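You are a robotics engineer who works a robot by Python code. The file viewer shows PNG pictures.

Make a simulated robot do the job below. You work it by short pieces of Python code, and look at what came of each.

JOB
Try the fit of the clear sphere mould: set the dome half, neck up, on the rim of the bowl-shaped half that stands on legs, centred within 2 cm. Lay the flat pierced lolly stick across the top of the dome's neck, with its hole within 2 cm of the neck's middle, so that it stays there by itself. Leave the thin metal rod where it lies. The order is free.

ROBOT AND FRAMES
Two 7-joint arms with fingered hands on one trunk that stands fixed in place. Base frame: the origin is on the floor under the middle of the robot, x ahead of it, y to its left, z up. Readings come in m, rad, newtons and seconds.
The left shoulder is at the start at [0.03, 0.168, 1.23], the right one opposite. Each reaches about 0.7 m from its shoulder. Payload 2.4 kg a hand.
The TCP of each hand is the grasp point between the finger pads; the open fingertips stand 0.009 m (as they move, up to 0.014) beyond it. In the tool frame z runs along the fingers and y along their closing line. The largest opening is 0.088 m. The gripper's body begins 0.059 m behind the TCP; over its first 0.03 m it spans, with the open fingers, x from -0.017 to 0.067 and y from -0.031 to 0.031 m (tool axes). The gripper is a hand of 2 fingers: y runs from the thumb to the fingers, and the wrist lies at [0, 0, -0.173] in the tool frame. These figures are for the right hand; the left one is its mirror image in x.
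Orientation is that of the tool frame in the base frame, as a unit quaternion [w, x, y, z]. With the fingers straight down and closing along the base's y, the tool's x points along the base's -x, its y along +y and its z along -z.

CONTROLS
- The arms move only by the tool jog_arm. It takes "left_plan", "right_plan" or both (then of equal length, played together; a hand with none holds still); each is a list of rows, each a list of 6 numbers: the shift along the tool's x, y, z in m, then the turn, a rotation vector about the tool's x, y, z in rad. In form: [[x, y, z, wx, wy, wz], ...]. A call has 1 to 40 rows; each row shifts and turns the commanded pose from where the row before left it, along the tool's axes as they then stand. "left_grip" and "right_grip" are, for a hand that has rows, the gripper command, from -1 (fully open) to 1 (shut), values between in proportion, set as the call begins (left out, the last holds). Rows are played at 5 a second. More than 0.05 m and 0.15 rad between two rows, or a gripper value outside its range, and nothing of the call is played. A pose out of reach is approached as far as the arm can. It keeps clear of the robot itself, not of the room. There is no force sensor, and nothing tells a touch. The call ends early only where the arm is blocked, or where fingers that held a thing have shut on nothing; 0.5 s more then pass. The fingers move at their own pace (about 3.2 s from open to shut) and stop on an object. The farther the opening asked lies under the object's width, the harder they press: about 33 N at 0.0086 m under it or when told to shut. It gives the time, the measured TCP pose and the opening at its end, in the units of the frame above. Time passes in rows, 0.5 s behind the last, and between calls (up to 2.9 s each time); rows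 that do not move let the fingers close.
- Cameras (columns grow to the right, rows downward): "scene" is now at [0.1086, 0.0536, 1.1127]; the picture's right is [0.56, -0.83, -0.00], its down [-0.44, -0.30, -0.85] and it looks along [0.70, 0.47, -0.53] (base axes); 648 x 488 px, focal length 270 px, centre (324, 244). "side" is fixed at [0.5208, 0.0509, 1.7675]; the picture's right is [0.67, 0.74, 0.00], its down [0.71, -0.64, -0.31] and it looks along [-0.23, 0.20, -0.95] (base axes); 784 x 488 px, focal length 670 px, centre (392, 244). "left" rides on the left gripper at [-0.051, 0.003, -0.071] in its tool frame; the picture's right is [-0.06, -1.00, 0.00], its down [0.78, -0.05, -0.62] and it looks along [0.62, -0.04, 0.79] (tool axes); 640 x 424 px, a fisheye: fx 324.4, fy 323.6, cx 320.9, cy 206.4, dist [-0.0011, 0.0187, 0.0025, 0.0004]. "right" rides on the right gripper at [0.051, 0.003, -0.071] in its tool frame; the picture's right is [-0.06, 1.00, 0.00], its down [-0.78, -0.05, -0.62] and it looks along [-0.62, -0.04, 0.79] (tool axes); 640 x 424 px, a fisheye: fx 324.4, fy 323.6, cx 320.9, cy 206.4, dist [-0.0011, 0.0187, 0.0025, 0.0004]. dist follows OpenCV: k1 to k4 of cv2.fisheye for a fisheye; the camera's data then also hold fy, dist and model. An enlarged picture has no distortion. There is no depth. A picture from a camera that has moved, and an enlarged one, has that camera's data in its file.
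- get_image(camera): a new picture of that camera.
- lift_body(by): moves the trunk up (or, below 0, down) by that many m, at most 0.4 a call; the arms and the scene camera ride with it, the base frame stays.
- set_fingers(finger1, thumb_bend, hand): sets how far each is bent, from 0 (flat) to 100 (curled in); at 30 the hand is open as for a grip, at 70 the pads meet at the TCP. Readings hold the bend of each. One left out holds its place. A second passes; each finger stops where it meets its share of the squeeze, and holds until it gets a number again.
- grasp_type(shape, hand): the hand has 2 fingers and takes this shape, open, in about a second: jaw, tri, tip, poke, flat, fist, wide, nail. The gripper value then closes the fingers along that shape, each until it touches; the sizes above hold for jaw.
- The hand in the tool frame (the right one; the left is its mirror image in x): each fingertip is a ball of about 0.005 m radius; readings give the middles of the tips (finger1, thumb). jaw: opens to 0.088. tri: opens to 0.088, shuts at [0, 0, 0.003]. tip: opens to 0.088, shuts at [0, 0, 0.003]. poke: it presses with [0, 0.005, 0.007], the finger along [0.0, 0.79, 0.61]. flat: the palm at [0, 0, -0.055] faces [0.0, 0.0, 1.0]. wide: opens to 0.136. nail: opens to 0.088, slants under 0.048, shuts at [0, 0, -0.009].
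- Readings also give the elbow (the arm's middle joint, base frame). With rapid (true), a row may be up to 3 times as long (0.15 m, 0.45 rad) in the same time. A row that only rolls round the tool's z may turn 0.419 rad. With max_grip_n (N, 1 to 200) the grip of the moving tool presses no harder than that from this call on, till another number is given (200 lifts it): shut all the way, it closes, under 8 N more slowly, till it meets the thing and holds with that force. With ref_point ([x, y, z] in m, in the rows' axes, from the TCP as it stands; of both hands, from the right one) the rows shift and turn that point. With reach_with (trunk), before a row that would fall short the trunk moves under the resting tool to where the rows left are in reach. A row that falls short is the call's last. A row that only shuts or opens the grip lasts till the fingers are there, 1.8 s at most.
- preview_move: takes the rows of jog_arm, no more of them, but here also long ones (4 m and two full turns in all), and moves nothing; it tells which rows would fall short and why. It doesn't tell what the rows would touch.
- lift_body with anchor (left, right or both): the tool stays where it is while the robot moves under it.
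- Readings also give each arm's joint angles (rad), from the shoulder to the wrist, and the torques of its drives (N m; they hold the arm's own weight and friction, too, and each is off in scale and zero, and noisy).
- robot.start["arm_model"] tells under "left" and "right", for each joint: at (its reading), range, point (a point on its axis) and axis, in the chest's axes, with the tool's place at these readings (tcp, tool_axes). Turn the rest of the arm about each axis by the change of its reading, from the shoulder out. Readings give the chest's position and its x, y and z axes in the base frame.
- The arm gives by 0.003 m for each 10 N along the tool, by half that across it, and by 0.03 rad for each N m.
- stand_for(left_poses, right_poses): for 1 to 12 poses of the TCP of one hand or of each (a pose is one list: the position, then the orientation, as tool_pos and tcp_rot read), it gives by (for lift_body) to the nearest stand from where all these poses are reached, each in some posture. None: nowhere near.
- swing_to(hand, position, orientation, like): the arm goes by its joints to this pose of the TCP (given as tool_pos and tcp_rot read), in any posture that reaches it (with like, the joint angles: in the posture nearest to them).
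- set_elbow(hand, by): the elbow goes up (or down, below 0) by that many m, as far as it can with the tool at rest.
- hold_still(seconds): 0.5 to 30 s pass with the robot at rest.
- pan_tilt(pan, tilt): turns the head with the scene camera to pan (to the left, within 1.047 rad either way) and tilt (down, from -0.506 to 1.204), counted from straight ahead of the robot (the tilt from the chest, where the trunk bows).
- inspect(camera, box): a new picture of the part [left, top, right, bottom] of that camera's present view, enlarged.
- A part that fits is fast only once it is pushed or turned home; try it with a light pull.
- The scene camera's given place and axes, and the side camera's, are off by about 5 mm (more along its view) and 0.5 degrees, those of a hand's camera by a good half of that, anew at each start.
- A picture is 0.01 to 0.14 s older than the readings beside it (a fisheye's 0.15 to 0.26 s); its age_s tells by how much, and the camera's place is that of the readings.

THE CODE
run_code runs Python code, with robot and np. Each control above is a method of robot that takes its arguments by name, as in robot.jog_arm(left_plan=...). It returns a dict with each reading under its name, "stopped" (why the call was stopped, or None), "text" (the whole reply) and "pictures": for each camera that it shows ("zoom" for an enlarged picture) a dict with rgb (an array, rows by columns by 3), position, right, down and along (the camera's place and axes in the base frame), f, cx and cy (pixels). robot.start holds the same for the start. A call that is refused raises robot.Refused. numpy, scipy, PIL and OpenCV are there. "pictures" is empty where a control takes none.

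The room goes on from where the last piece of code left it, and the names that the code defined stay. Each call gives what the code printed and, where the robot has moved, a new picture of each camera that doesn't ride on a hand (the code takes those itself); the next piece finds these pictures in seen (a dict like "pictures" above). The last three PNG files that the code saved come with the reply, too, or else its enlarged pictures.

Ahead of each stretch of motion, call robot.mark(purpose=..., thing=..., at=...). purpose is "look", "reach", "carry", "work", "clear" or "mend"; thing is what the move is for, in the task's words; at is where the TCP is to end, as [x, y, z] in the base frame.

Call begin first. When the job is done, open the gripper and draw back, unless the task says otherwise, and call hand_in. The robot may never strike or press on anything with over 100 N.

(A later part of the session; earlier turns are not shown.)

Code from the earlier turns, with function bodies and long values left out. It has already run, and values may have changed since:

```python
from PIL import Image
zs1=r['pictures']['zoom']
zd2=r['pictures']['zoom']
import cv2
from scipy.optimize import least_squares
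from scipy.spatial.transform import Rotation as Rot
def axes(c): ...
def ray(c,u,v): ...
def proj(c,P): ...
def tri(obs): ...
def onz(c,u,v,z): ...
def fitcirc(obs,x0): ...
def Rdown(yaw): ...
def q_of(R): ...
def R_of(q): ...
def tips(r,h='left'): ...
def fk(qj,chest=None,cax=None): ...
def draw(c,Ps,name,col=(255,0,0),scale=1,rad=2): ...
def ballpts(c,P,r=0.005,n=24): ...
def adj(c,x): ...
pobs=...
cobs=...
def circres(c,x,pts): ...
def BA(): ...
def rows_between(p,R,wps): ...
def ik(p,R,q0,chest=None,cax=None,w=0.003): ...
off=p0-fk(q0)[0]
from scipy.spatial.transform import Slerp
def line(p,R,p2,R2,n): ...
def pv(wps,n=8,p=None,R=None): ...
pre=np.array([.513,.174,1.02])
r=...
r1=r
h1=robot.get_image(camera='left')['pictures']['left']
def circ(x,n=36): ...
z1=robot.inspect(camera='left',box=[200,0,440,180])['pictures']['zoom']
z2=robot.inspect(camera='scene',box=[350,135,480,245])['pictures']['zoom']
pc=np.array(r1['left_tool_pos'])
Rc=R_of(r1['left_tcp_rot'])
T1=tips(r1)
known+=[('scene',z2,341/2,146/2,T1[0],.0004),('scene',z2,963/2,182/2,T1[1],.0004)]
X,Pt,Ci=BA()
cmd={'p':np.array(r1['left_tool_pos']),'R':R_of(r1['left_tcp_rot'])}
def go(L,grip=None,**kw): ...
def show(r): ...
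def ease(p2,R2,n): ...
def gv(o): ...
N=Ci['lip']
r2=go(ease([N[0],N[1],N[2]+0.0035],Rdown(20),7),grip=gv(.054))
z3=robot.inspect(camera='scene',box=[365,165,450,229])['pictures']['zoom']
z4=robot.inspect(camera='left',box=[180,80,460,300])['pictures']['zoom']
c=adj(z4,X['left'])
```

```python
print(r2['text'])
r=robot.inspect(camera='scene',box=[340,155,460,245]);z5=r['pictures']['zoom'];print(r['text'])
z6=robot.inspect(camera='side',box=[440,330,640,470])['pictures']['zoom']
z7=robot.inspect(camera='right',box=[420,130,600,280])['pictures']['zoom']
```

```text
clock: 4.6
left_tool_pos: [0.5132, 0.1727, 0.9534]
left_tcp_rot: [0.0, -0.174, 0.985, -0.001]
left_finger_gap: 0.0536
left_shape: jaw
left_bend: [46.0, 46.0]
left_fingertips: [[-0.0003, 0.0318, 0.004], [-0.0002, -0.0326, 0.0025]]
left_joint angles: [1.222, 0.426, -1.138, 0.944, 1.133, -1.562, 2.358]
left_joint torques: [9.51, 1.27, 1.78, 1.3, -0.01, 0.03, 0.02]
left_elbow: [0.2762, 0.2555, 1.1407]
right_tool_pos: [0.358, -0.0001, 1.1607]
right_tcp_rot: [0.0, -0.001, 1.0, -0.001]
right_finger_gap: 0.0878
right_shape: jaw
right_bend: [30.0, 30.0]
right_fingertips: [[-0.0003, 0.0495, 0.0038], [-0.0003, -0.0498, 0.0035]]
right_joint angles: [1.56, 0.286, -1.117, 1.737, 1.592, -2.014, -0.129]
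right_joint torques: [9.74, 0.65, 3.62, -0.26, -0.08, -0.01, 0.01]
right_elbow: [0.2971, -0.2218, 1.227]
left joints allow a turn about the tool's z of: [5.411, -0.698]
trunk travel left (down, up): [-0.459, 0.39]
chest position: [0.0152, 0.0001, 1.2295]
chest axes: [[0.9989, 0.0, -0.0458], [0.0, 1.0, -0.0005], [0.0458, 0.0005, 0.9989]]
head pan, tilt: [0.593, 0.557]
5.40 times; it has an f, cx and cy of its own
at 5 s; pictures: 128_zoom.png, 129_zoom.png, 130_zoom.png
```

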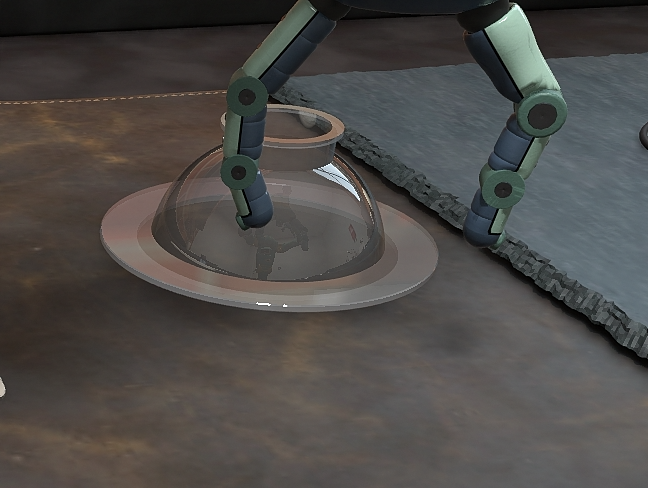

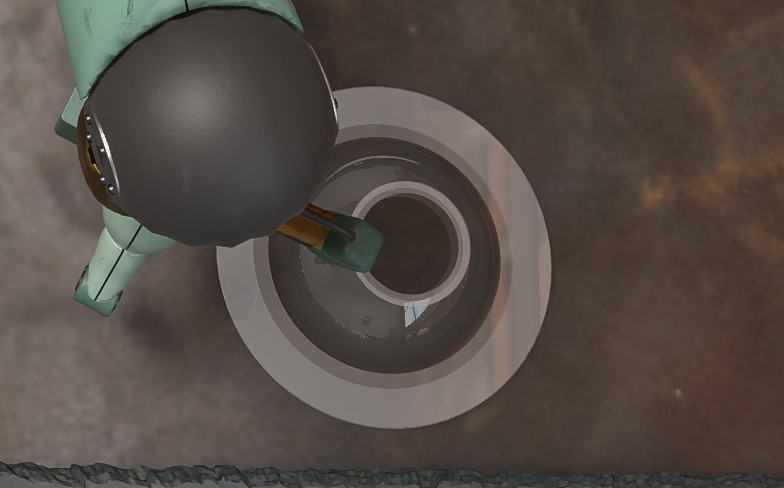

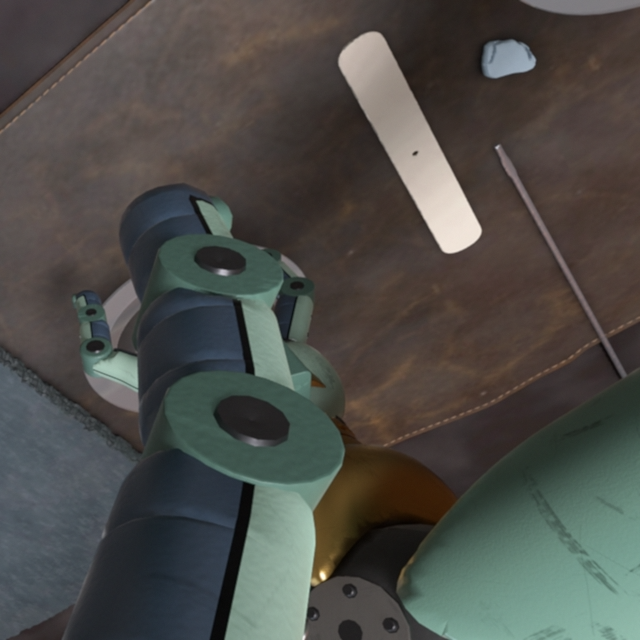

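```python
cs=adj(z5,X['scene']);cd=adj(z6,X['side'])
D2,e=fitcirc([(cs,[(100,229),(438,256),(290,306),(160,185)]),(cd,[(217,255),(551,265),(390,428),(375,86)])],[.59,.22,.909,.06]);print(D2,e)
N2,e=fitcirc([(cs,[(221,117),(344,128),(280,105),(295,141.5)]),(cd,[(408,181),(470,245),(410,307)])],[.59,.22,.95,.021]);print(N2,e)
print(np.linalg.norm(D2[:2]-N[:2]))
sh=fk(r2['left_joint angles'],r2['chest position'],r2['chest axes'])
print(sh[0],sh[2][1],sh[2][5])
G=np.array([N2[0],N2[1],.948])
az=np.degrees(np.arctan2(G[1]-.168,G[0]-.03));print(az)
def Rtilt(yaw,t): return Rot.from_euler('z',yaw,degrees=True)*Rot.from_euler('y',-t,degrees=True)*Rot.from_quat([0,1,0,0])
for t in (0,10,15,20,25,30,35,40,45):
    R=Rtilt(az,t);w=G+R.apply([0,0,-.173])
    print(t,R.apply([0,0,1]),np.linalg.norm(w-sh[2][1]),robot.stand_for(left_poses=[G.tolist()+q_of(R)])['by'],
      robot.preview_move(left_plan=rows_between(cmd['p'],cmd['R'],line(cmd['p'],cmd['R'],G,R,6)))['text'].split('\n')[0])
```

```text
[0.5859 0.2289 0.9089 0.0597] 0.00017665554526677185
[0.586  0.2289 0.9508 0.0209] 0.0003841760384853196
0.09086039340254608
[0.5097 0.171  0.9557] [0.0316 0.166  1.2292] [0.5093 0.1712 1.1288]
6.25180248988092
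0 [ 0.  0. -1.] 0.5683383746130647 None left hand would fall short: row 3, 4, 5, 6 (row 3: the arm is stretched; short by 0.007 m and 0.017 rad; no clear posture reaches the last pose from here; with reach_with the robot looks for a place from which the rows are in reach)
10 [ 0.1726  0.0189 -0.9848] 0.539410691237943 None left hand would fall short: row 5, 6 (row 5: the arm is stretched; short by 0.012 m and 0.035 rad; the last pose is in reach with the trunk moved by -0.1 m; with reach_with the robot looks for a place from which the rows are in reach)
15 [ 0.2573  0.0282 -0.9659] 0.5256982835629892 -0.2 every row is in reach
20 [ 0.34    0.0372 -0.9397] 0.5126879286821657 -0.2 every row is in reach
25 [ 0.4201  0.046  -0.9063] 0.5005371034985389 -0.2 every row is in reach
30 [ 0.497   0.0544 -0.866 ] 0.4894055810172932 -0.2 every row is in reach
35 [ 0.5702  0.0625 -0.8192] 0.47945184330512786 -0.2 every row is in reach
40 [ 0.639  0.07  -0.766] 0.4708285555413003 -0.2 every row is in reach
45 [ 0.7029  0.077  -0.7071] 0.46367721976791654 -0.2 every row is in reach
at 5 s; pictures: scene, side
```

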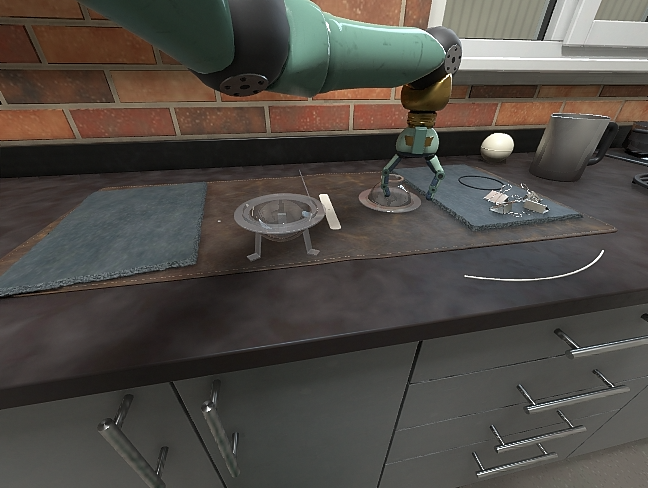

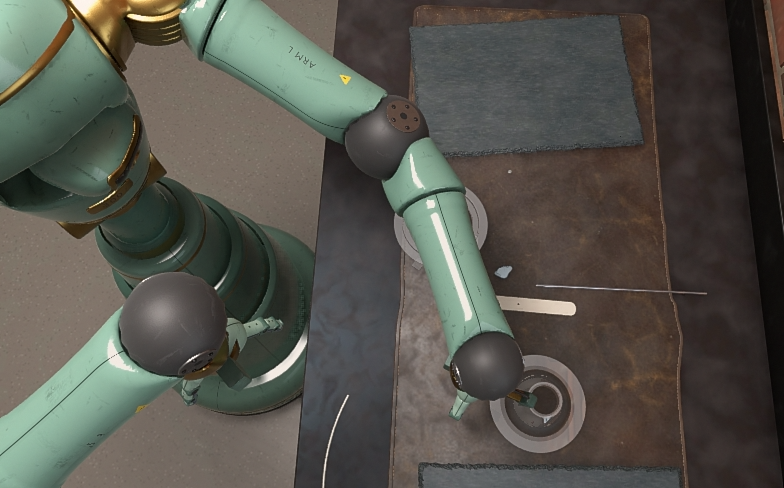

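```python
from math import comb
def bez(ctrl,R2,n,p=None,R=None,rfrac=1.0,easing=True):
    p=cmd['p'] if p is None else np.array(p);R=cmd['R'] if R is None else R
    C=np.array([p]+[np.array(c,float) for c in ctrl]);k=len(C)-1
    ts=np.linspace(0,1,400);B=sum(comb(k,i)*(ts**i*(1-ts)**(k-i))[:,None]*C[i] for i in range(k+1))
    s=np.r_[0,np.cumsum(np.linalg.norm(np.diff(B,axis=0),axis=1))];s/=s[-1]
    u=np.linspace(0,1,n+1)[1:];e=(1-np.cos(np.pi*u))/2 if easing else u
    er=(1-np.cos(np.pi*np.minimum(u/rfrac,1)))/2
    sl=Slerp([0,1],Rot.concatenate([R,R2]))
    return [(np.array([np.interp(a,s,B[:,j]) for j in range(3)]),sl(b)) for a,b in zip(e,er)]
Rg=Rtilt(12,27);zg=Rg.apply([0,0,1])
G=np.array([N2[0],N2[1],N2[2]-0.0055])-0.0027*zg
L1=bez([cmd['p']+[0.015,0.025,0.02],G-0.055*zg,G],Rg,10,rfrac=.8)
for p,R in L1:
    t=[p+R.apply([0,s*.032,.003])-N2[:3] for s in (1,-1)]
    print(p,[(round(np.hypot(*a[:2]),3),round(a[2],3)) for a in t])
B=Ci['bowl'];qq=np.array(r2['left_joint angles'])
for yaw in (12,-10,-30):
    Rb=Rtilt(yaw,27);Pb=np.array([B[0],B[1],1.02])
    L2=bez([G+[-.005,0,.1],Pb+[0.03,0,.03],Pb],Rb,16,p=G,R=Rg)+[(Pb-[0,0,.017],Rb)]
    print(yaw,robot.preview_move(left_plan=rows_between(cmd['p'],cmd['R'],L1+L2))['text'].split('\n')[0])
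    q_=qq
    for p,R in L1+L2: q_,e1,e2=ik(p-off,R,q_)
    print(q_,fk(q_)[2][3],fk(q_)[2][5])
```

```text
[0.5146 0.176  0.9558] [(np.float64(0.085), np.float64(0.002)), (np.float64(0.103), np.float64(0.002))]
[0.5183 0.1814 0.9601] [(np.float64(0.08), np.float64(0.006)), (np.float64(0.096), np.float64(0.006))]
[0.5248 0.1895 0.9664] [(np.float64(0.071), np.float64(0.012)), (np.float64(0.086), np.float64(0.013))]
[0.5345 0.1994 0.973 ] [(np.float64(0.06), np.float64(0.019)), (np.float64(0.073), np.float64(0.02))]
[0.5471 0.21   0.9771] [(np.float64(0.048), np.float64(0.023)), (np.float64(0.058), np.float64(0.024))]
[0.5611 0.2191 0.9747] [(np.float64(0.038), np.float64(0.021)), (np.float64(0.044), np.float64(0.021))]
[0.5724 0.2247 0.9662] [(np.float64(0.033), np.float64(0.013)), (np.float64(0.036), np.float64(0.013))]
[0.5797 0.2273 0.9568] [(np.float64(0.032), np.float64(0.003)), (np.float64(0.033), np.float64(0.003))]
[0.5836 0.2284 0.9501] [(np.float64(0.032), np.float64(-0.003)), (np.float64(0.032), np.float64(-0.003))]
[0.5848 0.2287 0.9477] [(np.float64(0.032), np.float64(-0.006)), (np.float64(0.032), np.float64(-0.006))]
12 every row is in reach
[ 0.9327  1.4633 -1.1677  2.2965  0.901  -1.1979  2.7336] [0.0784 0.4335 1.205 ] [0.2628 0.2692 1.1595]
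-10 every row is in reach
[ 0.9339  1.5468 -1.1841  2.2403  1.0877 -0.9603  2.2262] [0.0609 0.4371 1.2186] [0.2623 0.2992 1.1595]
-30 every row is in reach
[ 0.9331  1.5688 -1.1769  2.1454  1.3692 -0.8633  1.662 ] [0.0564 0.4377 1.2225] [0.2716 0.3248 1.1595]
at 5 s; pictures: scene, side
```

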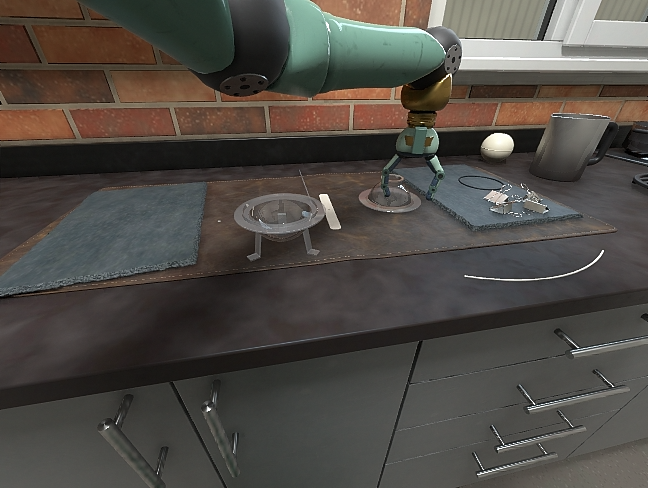

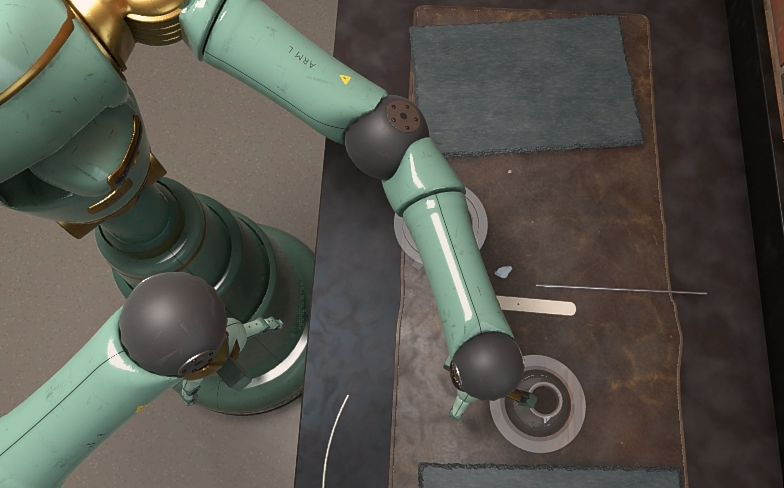

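```python
cmd['p']=np.array(r2['left_tool_pos'])
L1=bez([cmd['p']+[0.015,0.025,0.02],G-0.055*zg,G],Rg,10,rfrac=.8)
robot.mark(purpose='reach',thing='dome half',at=G.tolist())
r3=go(L1)
z3=robot.inspect(camera='scene',box=[350,150,435,214])['pictures']['zoom']
z4=robot.inspect(camera='left',box=[180,80,460,300])['pictures']['zoom']
c=adj(z3,X['scene']);draw(c,np.vstack([circ(N2),ballpts(c,tips(r3))]),'b.png',scale=1.5,rad=1)
c=adj(z4,X['left']);draw(c,np.vstack([circ(N2),ballpts(c,tips(r3))]),'a.png',scale=1.5,rad=1)
```

```text
stopped None t 7.2 pos [0.5845, 0.2308, 0.9492] cmd [0.5848 0.2287 0.9477] rot err [0.0029 0.0006 0.0015]
gap 0.0537 [46.0, 46.0] [[-0.0003, 0.0318, 0.004], [-0.0002, -0.0326, 0.0025]] 
tips [0.5799 0.2623 0.9459 0.5926 0.1992 0.947 ] 
q [1.178, 0.499, -1.147, 0.918, 0.869, -1.103, 2.211] [9.84, 1.17, 1.84, 1.35, -0.04, 0.11, 0.02]
at 7 s; pictures: scene, side, b.png, a.png
```

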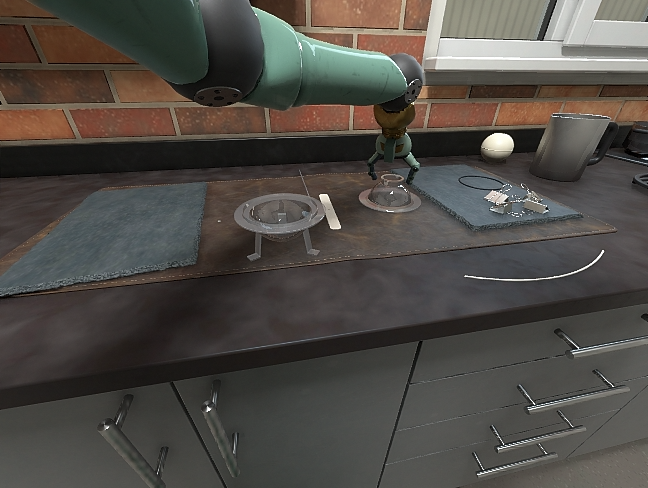

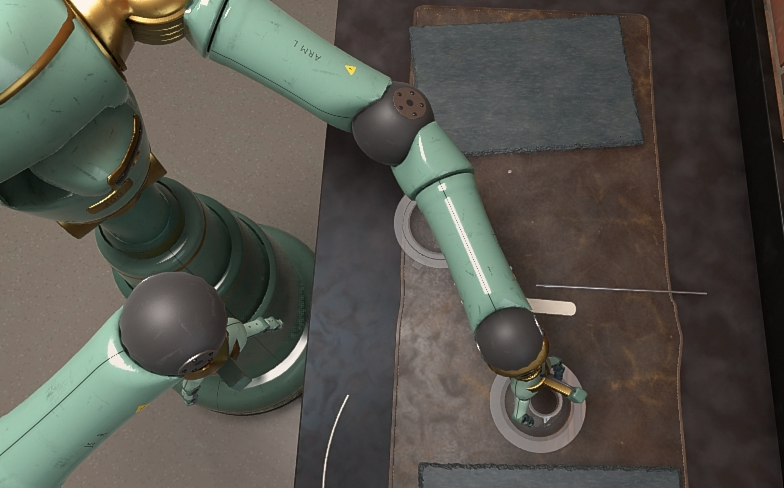

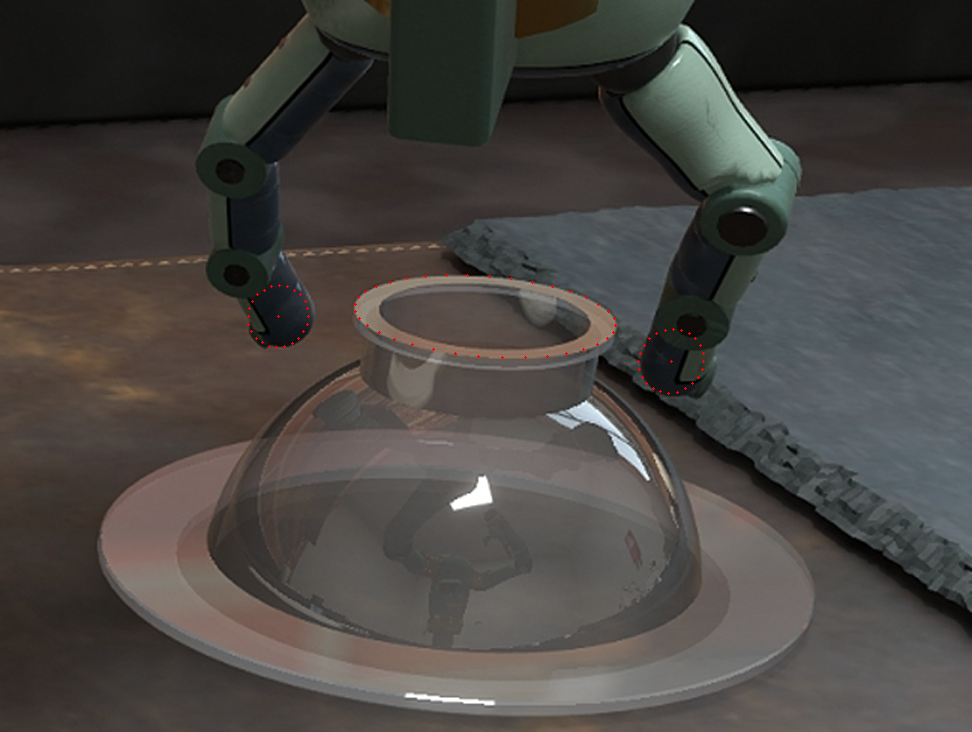

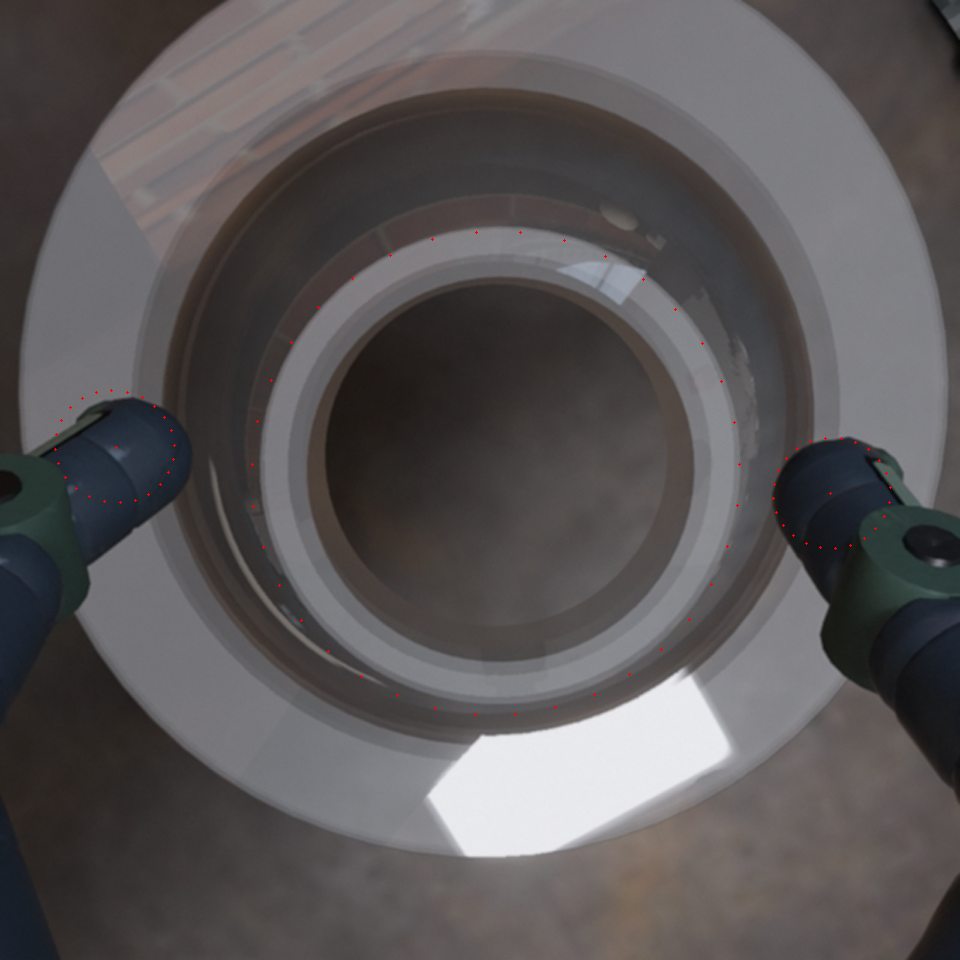

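```python
cmd['p']=np.array(r3['left_tool_pos'])
G2=cmd['p']+[0.0006,-0.0015,-0.0015]
r4=go([(G2,Rg)]*5,grip=1,max_grip_n=8)
z3=robot.inspect(camera='scene',box=[350,150,435,214])['pictures']['zoom']
z4=robot.inspect(camera='left',box=[160,40,480,330])['pictures']['zoom']
```

```text
stopped None t 9.3 pos [0.5847, 0.2287, 0.9466] cmd [0.5851 0.2293 0.9477] rot err [0.0029 0.0006 0.0015]
gap 0.0361 [54.0, 52.0] [[0.0002, 0.0233, 0.0035], [0.0002, -0.024, 0.003]] 
tips [0.5812 0.2518 0.9435 0.5909 0.2055 0.9438] 
q [1.18, 0.489, -1.147, 0.904, 0.867, -1.1, 2.208] [10.21, 1.04, 2.04, 1.05, -0.03, 0.06, 0.01]
at 9 s; pictures: scene, side, 159_zoom.png, 160_zoom.png
```

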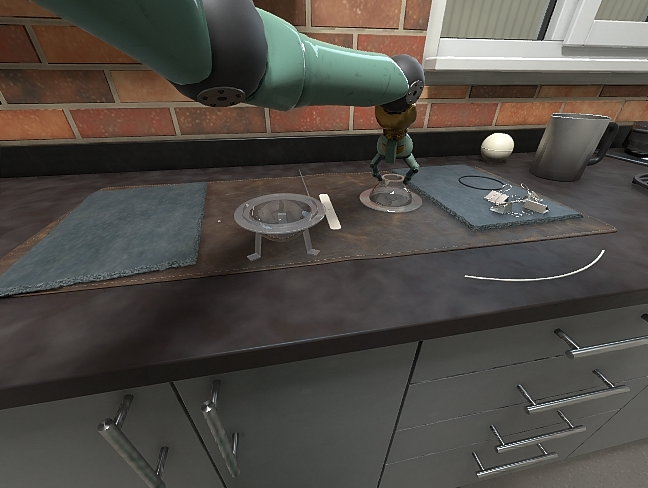

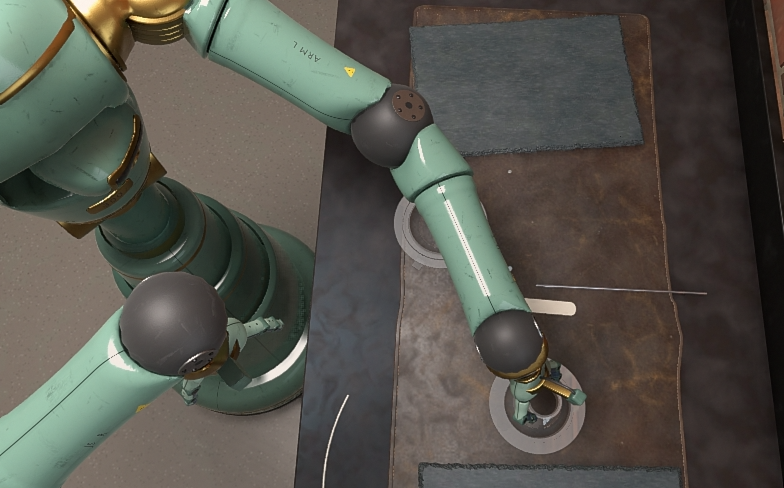

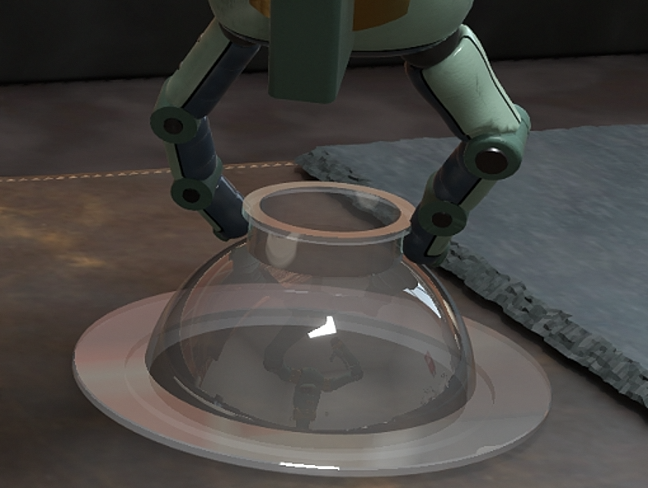

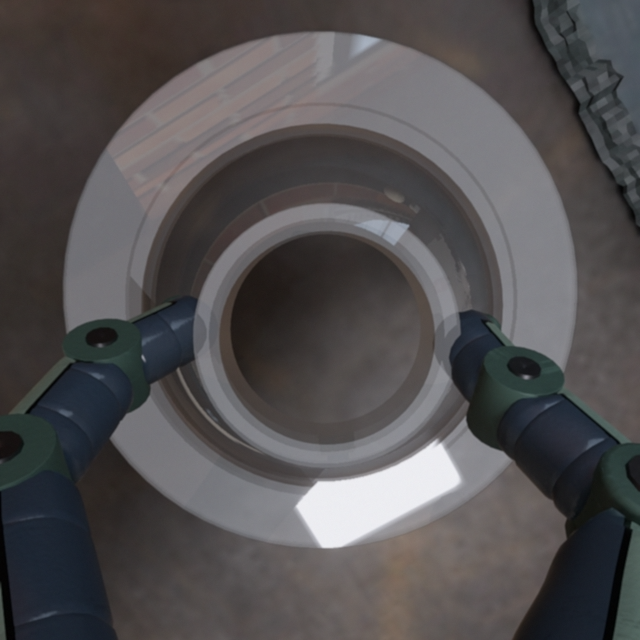

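```python
cmd['p']=np.array(r4['left_tool_pos'])+[0,0,.0005]
Rb=Rtilt(12,27)
Pb=np.array([B[0],B[1],1.02])-0.003*Rb.apply([0,0,1])*[1,1,0]
L2=bez([cmd['p']+[-.005,0,.075],cmd['p']+[-.05,0.012,.10],Pb+[0.03,-.007,.03],Pb],Rb,20)
for p,R in L2: print(p,round(np.hypot(*(p[:2]-B[:2])),3),round(p[2]-.042-.964,3))
t=robot.preview_move(left_plan=rows_between(cmd['p'],cmd['R'],L2))['text'];print(t)
assert t.startswith('every row') and min(p[2]-.042-.964 for p,R in L2 if np.hypot(*(p[:2]-B[:2]))<.14)>.012
robot.mark(purpose='carry',thing='dome half',at=[float(Pb[0]),float(Pb[1]),1.003])
r5=go(L2)
z8=robot.inspect(camera='scene',box=[215,130,345,260])['pictures']['zoom']
z9=robot.inspect(camera='left',box=[140,20,500,350])['pictures']['zoom']
z10=robot.inspect(camera='side',box=[380,160,510,280])['pictures']['zoom']
```

```text
[0.5846 0.2287 0.9489] 0.248 -0.057
[0.584  0.2287 0.9544] 0.248 -0.052
[0.5827 0.2289 0.9633] 0.247 -0.043
[0.5797 0.2295 0.9753] 0.243 -0.031
[0.5735 0.2309 0.9892] 0.237 -0.017
[0.5628 0.2334 1.0033] 0.226 -0.003
[0.5473 0.2372 1.0154] 0.21 0.009
[0.5282 0.2418 1.0247] 0.191 0.019
[0.5068 0.247  1.0313] 0.169 0.025
[0.4844 0.2525 1.0357] 0.145 0.03
[0.4617 0.258  1.0382] 0.122 0.032
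[0.4394 0.2633 1.0392] 0.099 0.033
[0.4182 0.2684 1.0389] 0.077 0.033
[0.3987 0.2731 1.0374] 0.057 0.031
[0.3815 0.2773 1.035 ] 0.04 0.029
[0.3669 0.2808 1.0319] 0.025 0.026
[0.3555 0.2835 1.0282] 0.013 0.022
[0.3475 0.2853 1.0243] 0.005 0.018
[0.3431 0.2864 1.0212] 0.001 0.015
[0.3417 0.2867 1.02  ] 0.001 0.014
every row is in reach
left fingertips at the last pose, as now bent (base frame): [[0.339, 0.308, 1.018], [0.348, 0.262, 1.018]]
stopped None t 14.1 pos [0.3421, 0.2845, 1.0211] cmd [0.3417 0.2867 1.02  ] rot err [0.0029 0.0006 0.0015]
gap 0.0363 [54.0, 52.0] [[0.0002, 0.0233, 0.0035], [0.0002, -0.024, 0.003]] 
tips [0.3386 0.3076 1.018  0.3483 0.2613 1.0183] 
q [0.927, 1.473, -1.096, 2.323, 0.948, -1.246, 2.721] [3.38, 4.05, 2.53, 0.39, -0.15, 0.07, 0.01]
at 14 s; pictures: scene, side, 164_zoom.png, 165_zoom.png, 166_zoom.png
```

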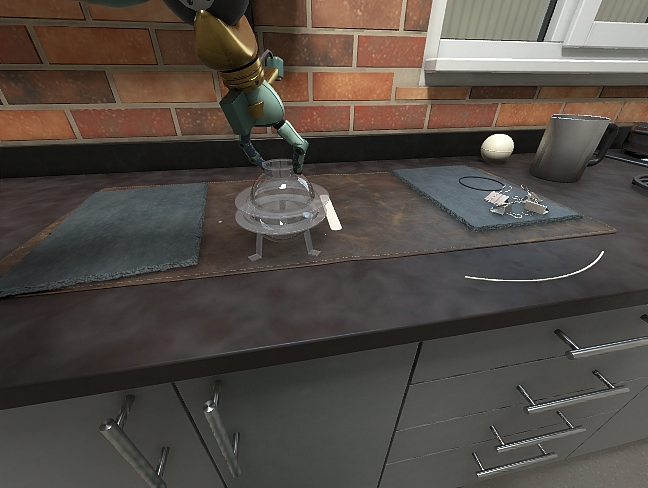

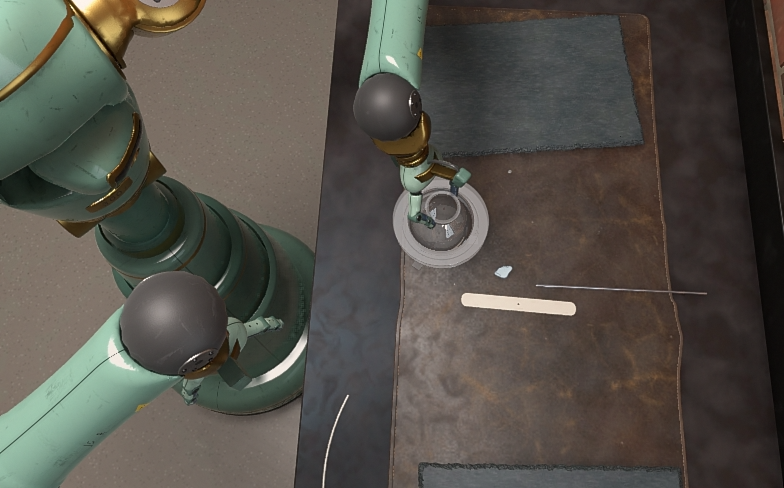

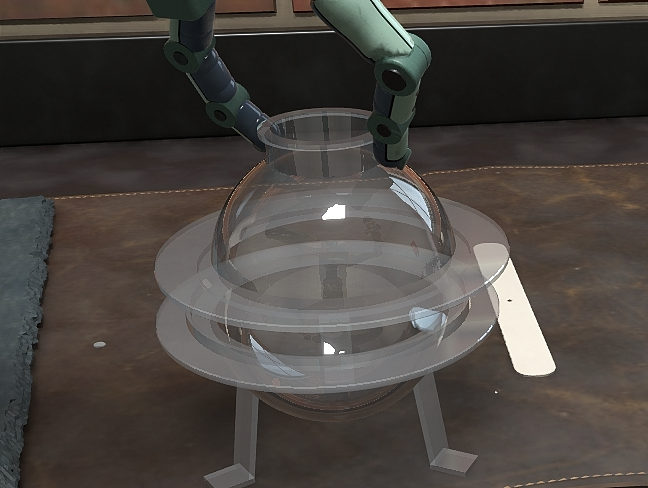

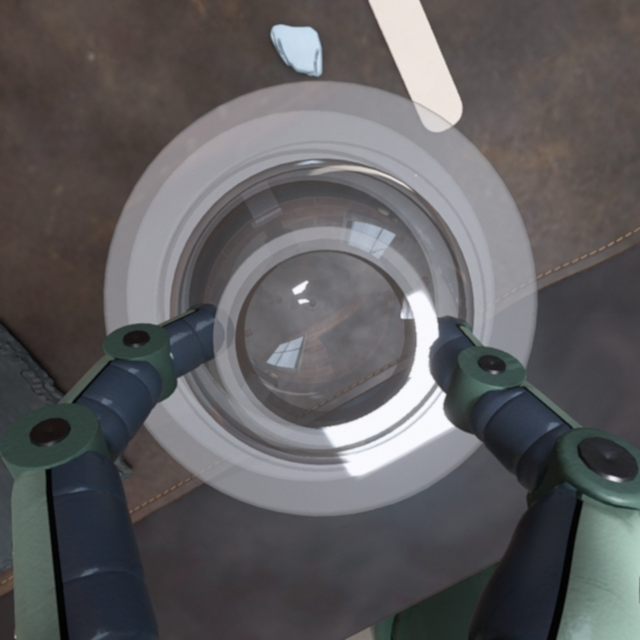

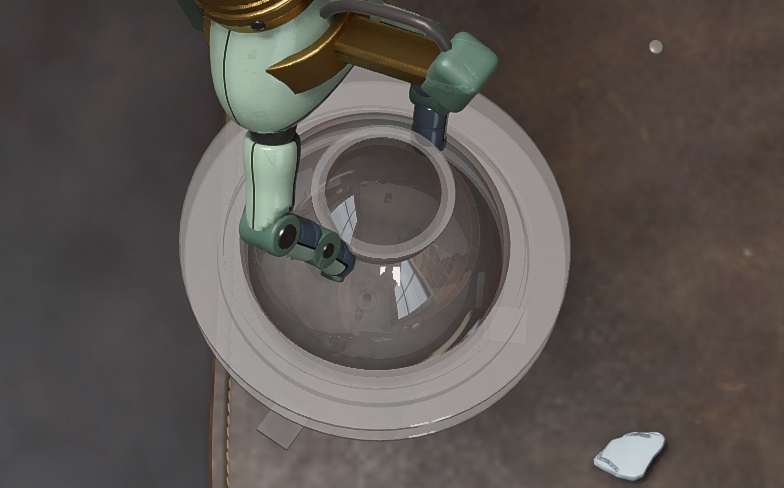

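```python
def circ3(x,r,h=0,n=720):
    t=np.linspace(0,2*np.pi,n);return x[:3]+Rot.from_rotvec([x[3],x[4],0]).apply(np.c_[r*np.cos(t),r*np.sin(t),np.full(n,h)])
def cres3(c,P,pts):
    C=proj(c,P);M=(C[1:]+C[:-1])/2;out=[]
    for p in pts:
        i=np.argmin(np.linalg.norm(M-p,axis=1));t=C[i+1]-C[i];t/=np.linalg.norm(t);e=np.array(p)-C[i]
        out.append((t[0]*e[1]-t[1]*e[0])*((P[i]-c['position'])@c['along'])/c['f'])
    return out
def fitbody(obs,x0):
    s=least_squares(lambda x:np.concatenate([cres3(c,circ3(x,r,h),pts) for c,r,h,pts in obs]),x0,x_scale=.01);return s.x,np.abs(s.fun).max()
cs=adj(z8,X['scene']);ch=adj(z9,X['left']);cd=adj(z10,X['side'])
xd,e=fitbody([(cs,.0597,0,[(154,268),(510,248),(335,326),(215,211),(445,199)]),(cs,.021,.0418,[(257,130),(320,108),(325,144)]),
 (ch,.0597,0,[(104,295),(320,81),(538,295),(322,516)]),(cd,.0597,0,[(179,245),(571,248),(380,429)]),(cd,.021,.0418,[(312,192),(383,126),(456,195),(385,260)])],[.343,.285,.98,0,0]);print('dome',xd,e)
xb,e=fitbody([(cs,.0597,0,[(156,325),(499,307),(335,387)]),(ch,.0597,0,[(127,290),(312,111),(496,295),(315,481)]),(cd,.0597,0,[(380,439)]),(adj(zd2,X['side']),.0597,0,[(166,238),(372,44),(581,243),(375,435)]),(adj(zs1,X['scene']),.0597,0,[(285,149),(285,324)])],[.343,.287,.961,0,0]);print('bowl',xb,e)
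PP=np.vstack([circ3(xd,.0597,0,48),circ3(xd,.021,.0418,24),circ3(xb,.0597,0,48)])
draw(cs,PP,'a.png',scale=2,rad=1);draw(ch,PP,'b.png',scale=1.5,rad=1)
```

```text
dome [ 0.3442  0.2841  0.9826 -0.0014 -0.0067] 0.0008702262150943941
bowl [ 0.3432  0.2872  0.9608 -0.0125 -0.0193] 0.0009250693263478675
at 14 s; pictures: a.png, b.png
```

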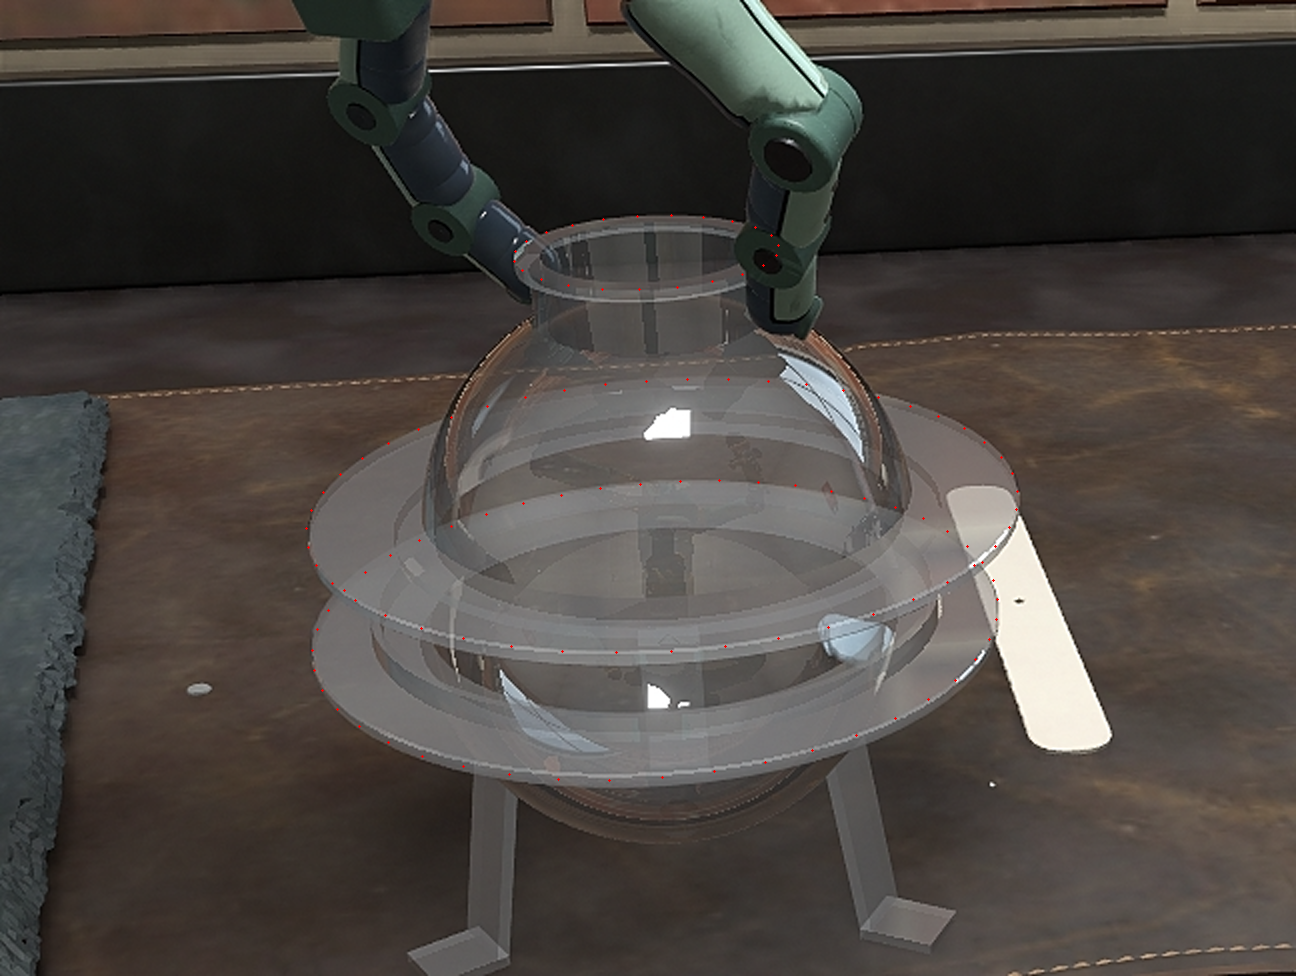

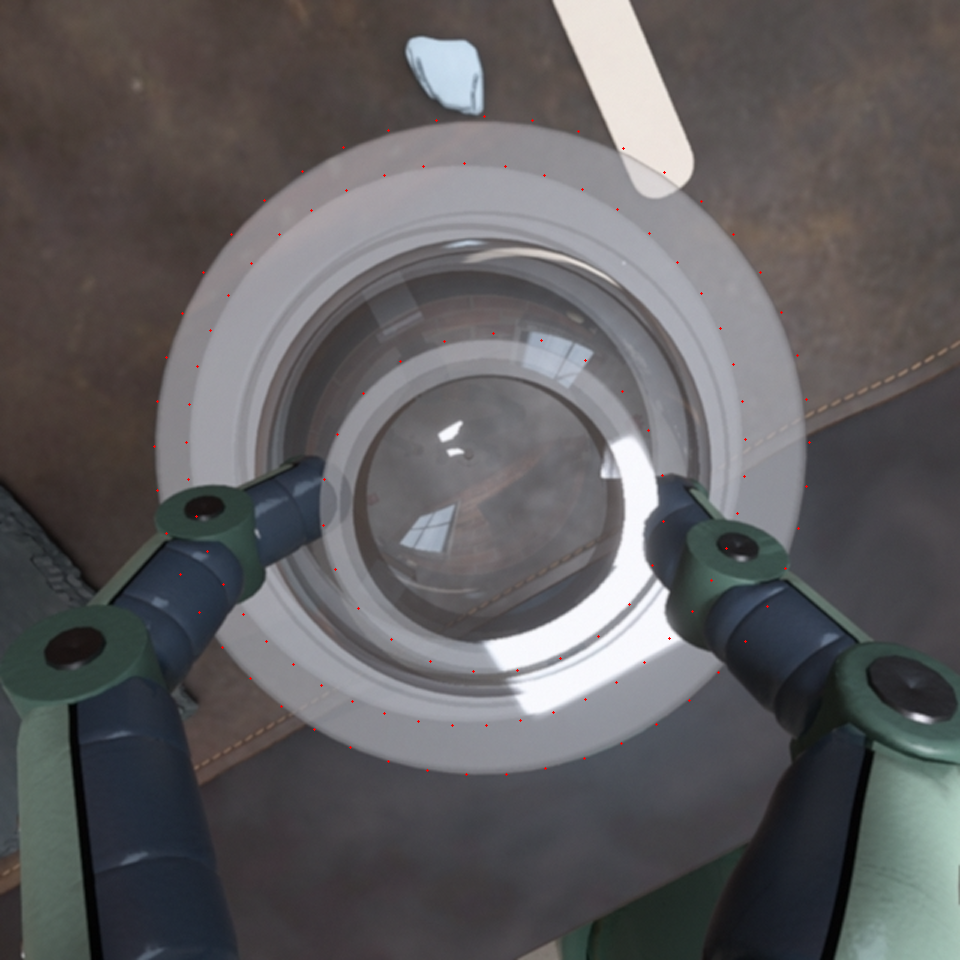

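```python
cmd['p']=np.array(r5['left_tool_pos'])
d=np.r_[xb[:2]-xd[:2],-0.012]
r6=go(bez([cmd['p']+d*[1,1,.4],cmd['p']+d],Rb,4))
z8=robot.inspect(camera='scene',box=[222,160,338,247])['pictures']['zoom']
z9=robot.inspect(camera='left',box=[170,50,470,330])['pictures']['zoom']
z10=robot.inspect(camera='side',box=[380,170,510,280])['pictures']['zoom']
for n,z in (('a',z8),('b',z9),('c',z10)): Image.fromarray(cv2.resize(z['rgb'],None,fx=2,fy=2,interpolation=cv2.INTER_CUBIC)).save(n+'.png')
```

```text
stopped None t 15.2 pos [0.3409, 0.2882, 1.0092] cmd [0.3411 0.2876 1.0091] rot err [0.0029 0.0006 0.0015]
gap 0.0363 [54.0, 52.0] [[0.0002, 0.0233, 0.0035], [0.0002, -0.024, 0.003]] 
tips [0.3374 0.3113 1.0061 0.3471 0.265  1.0064] 
q [0.895, 1.477, -1.115, 2.307, 0.911, -1.206, 2.726] [3.28, 4.04, 2.57, 0.51, -0.1, 0.09, 0.02]
at 15 s; pictures: scene, side, a.png, b.png, c.png
```

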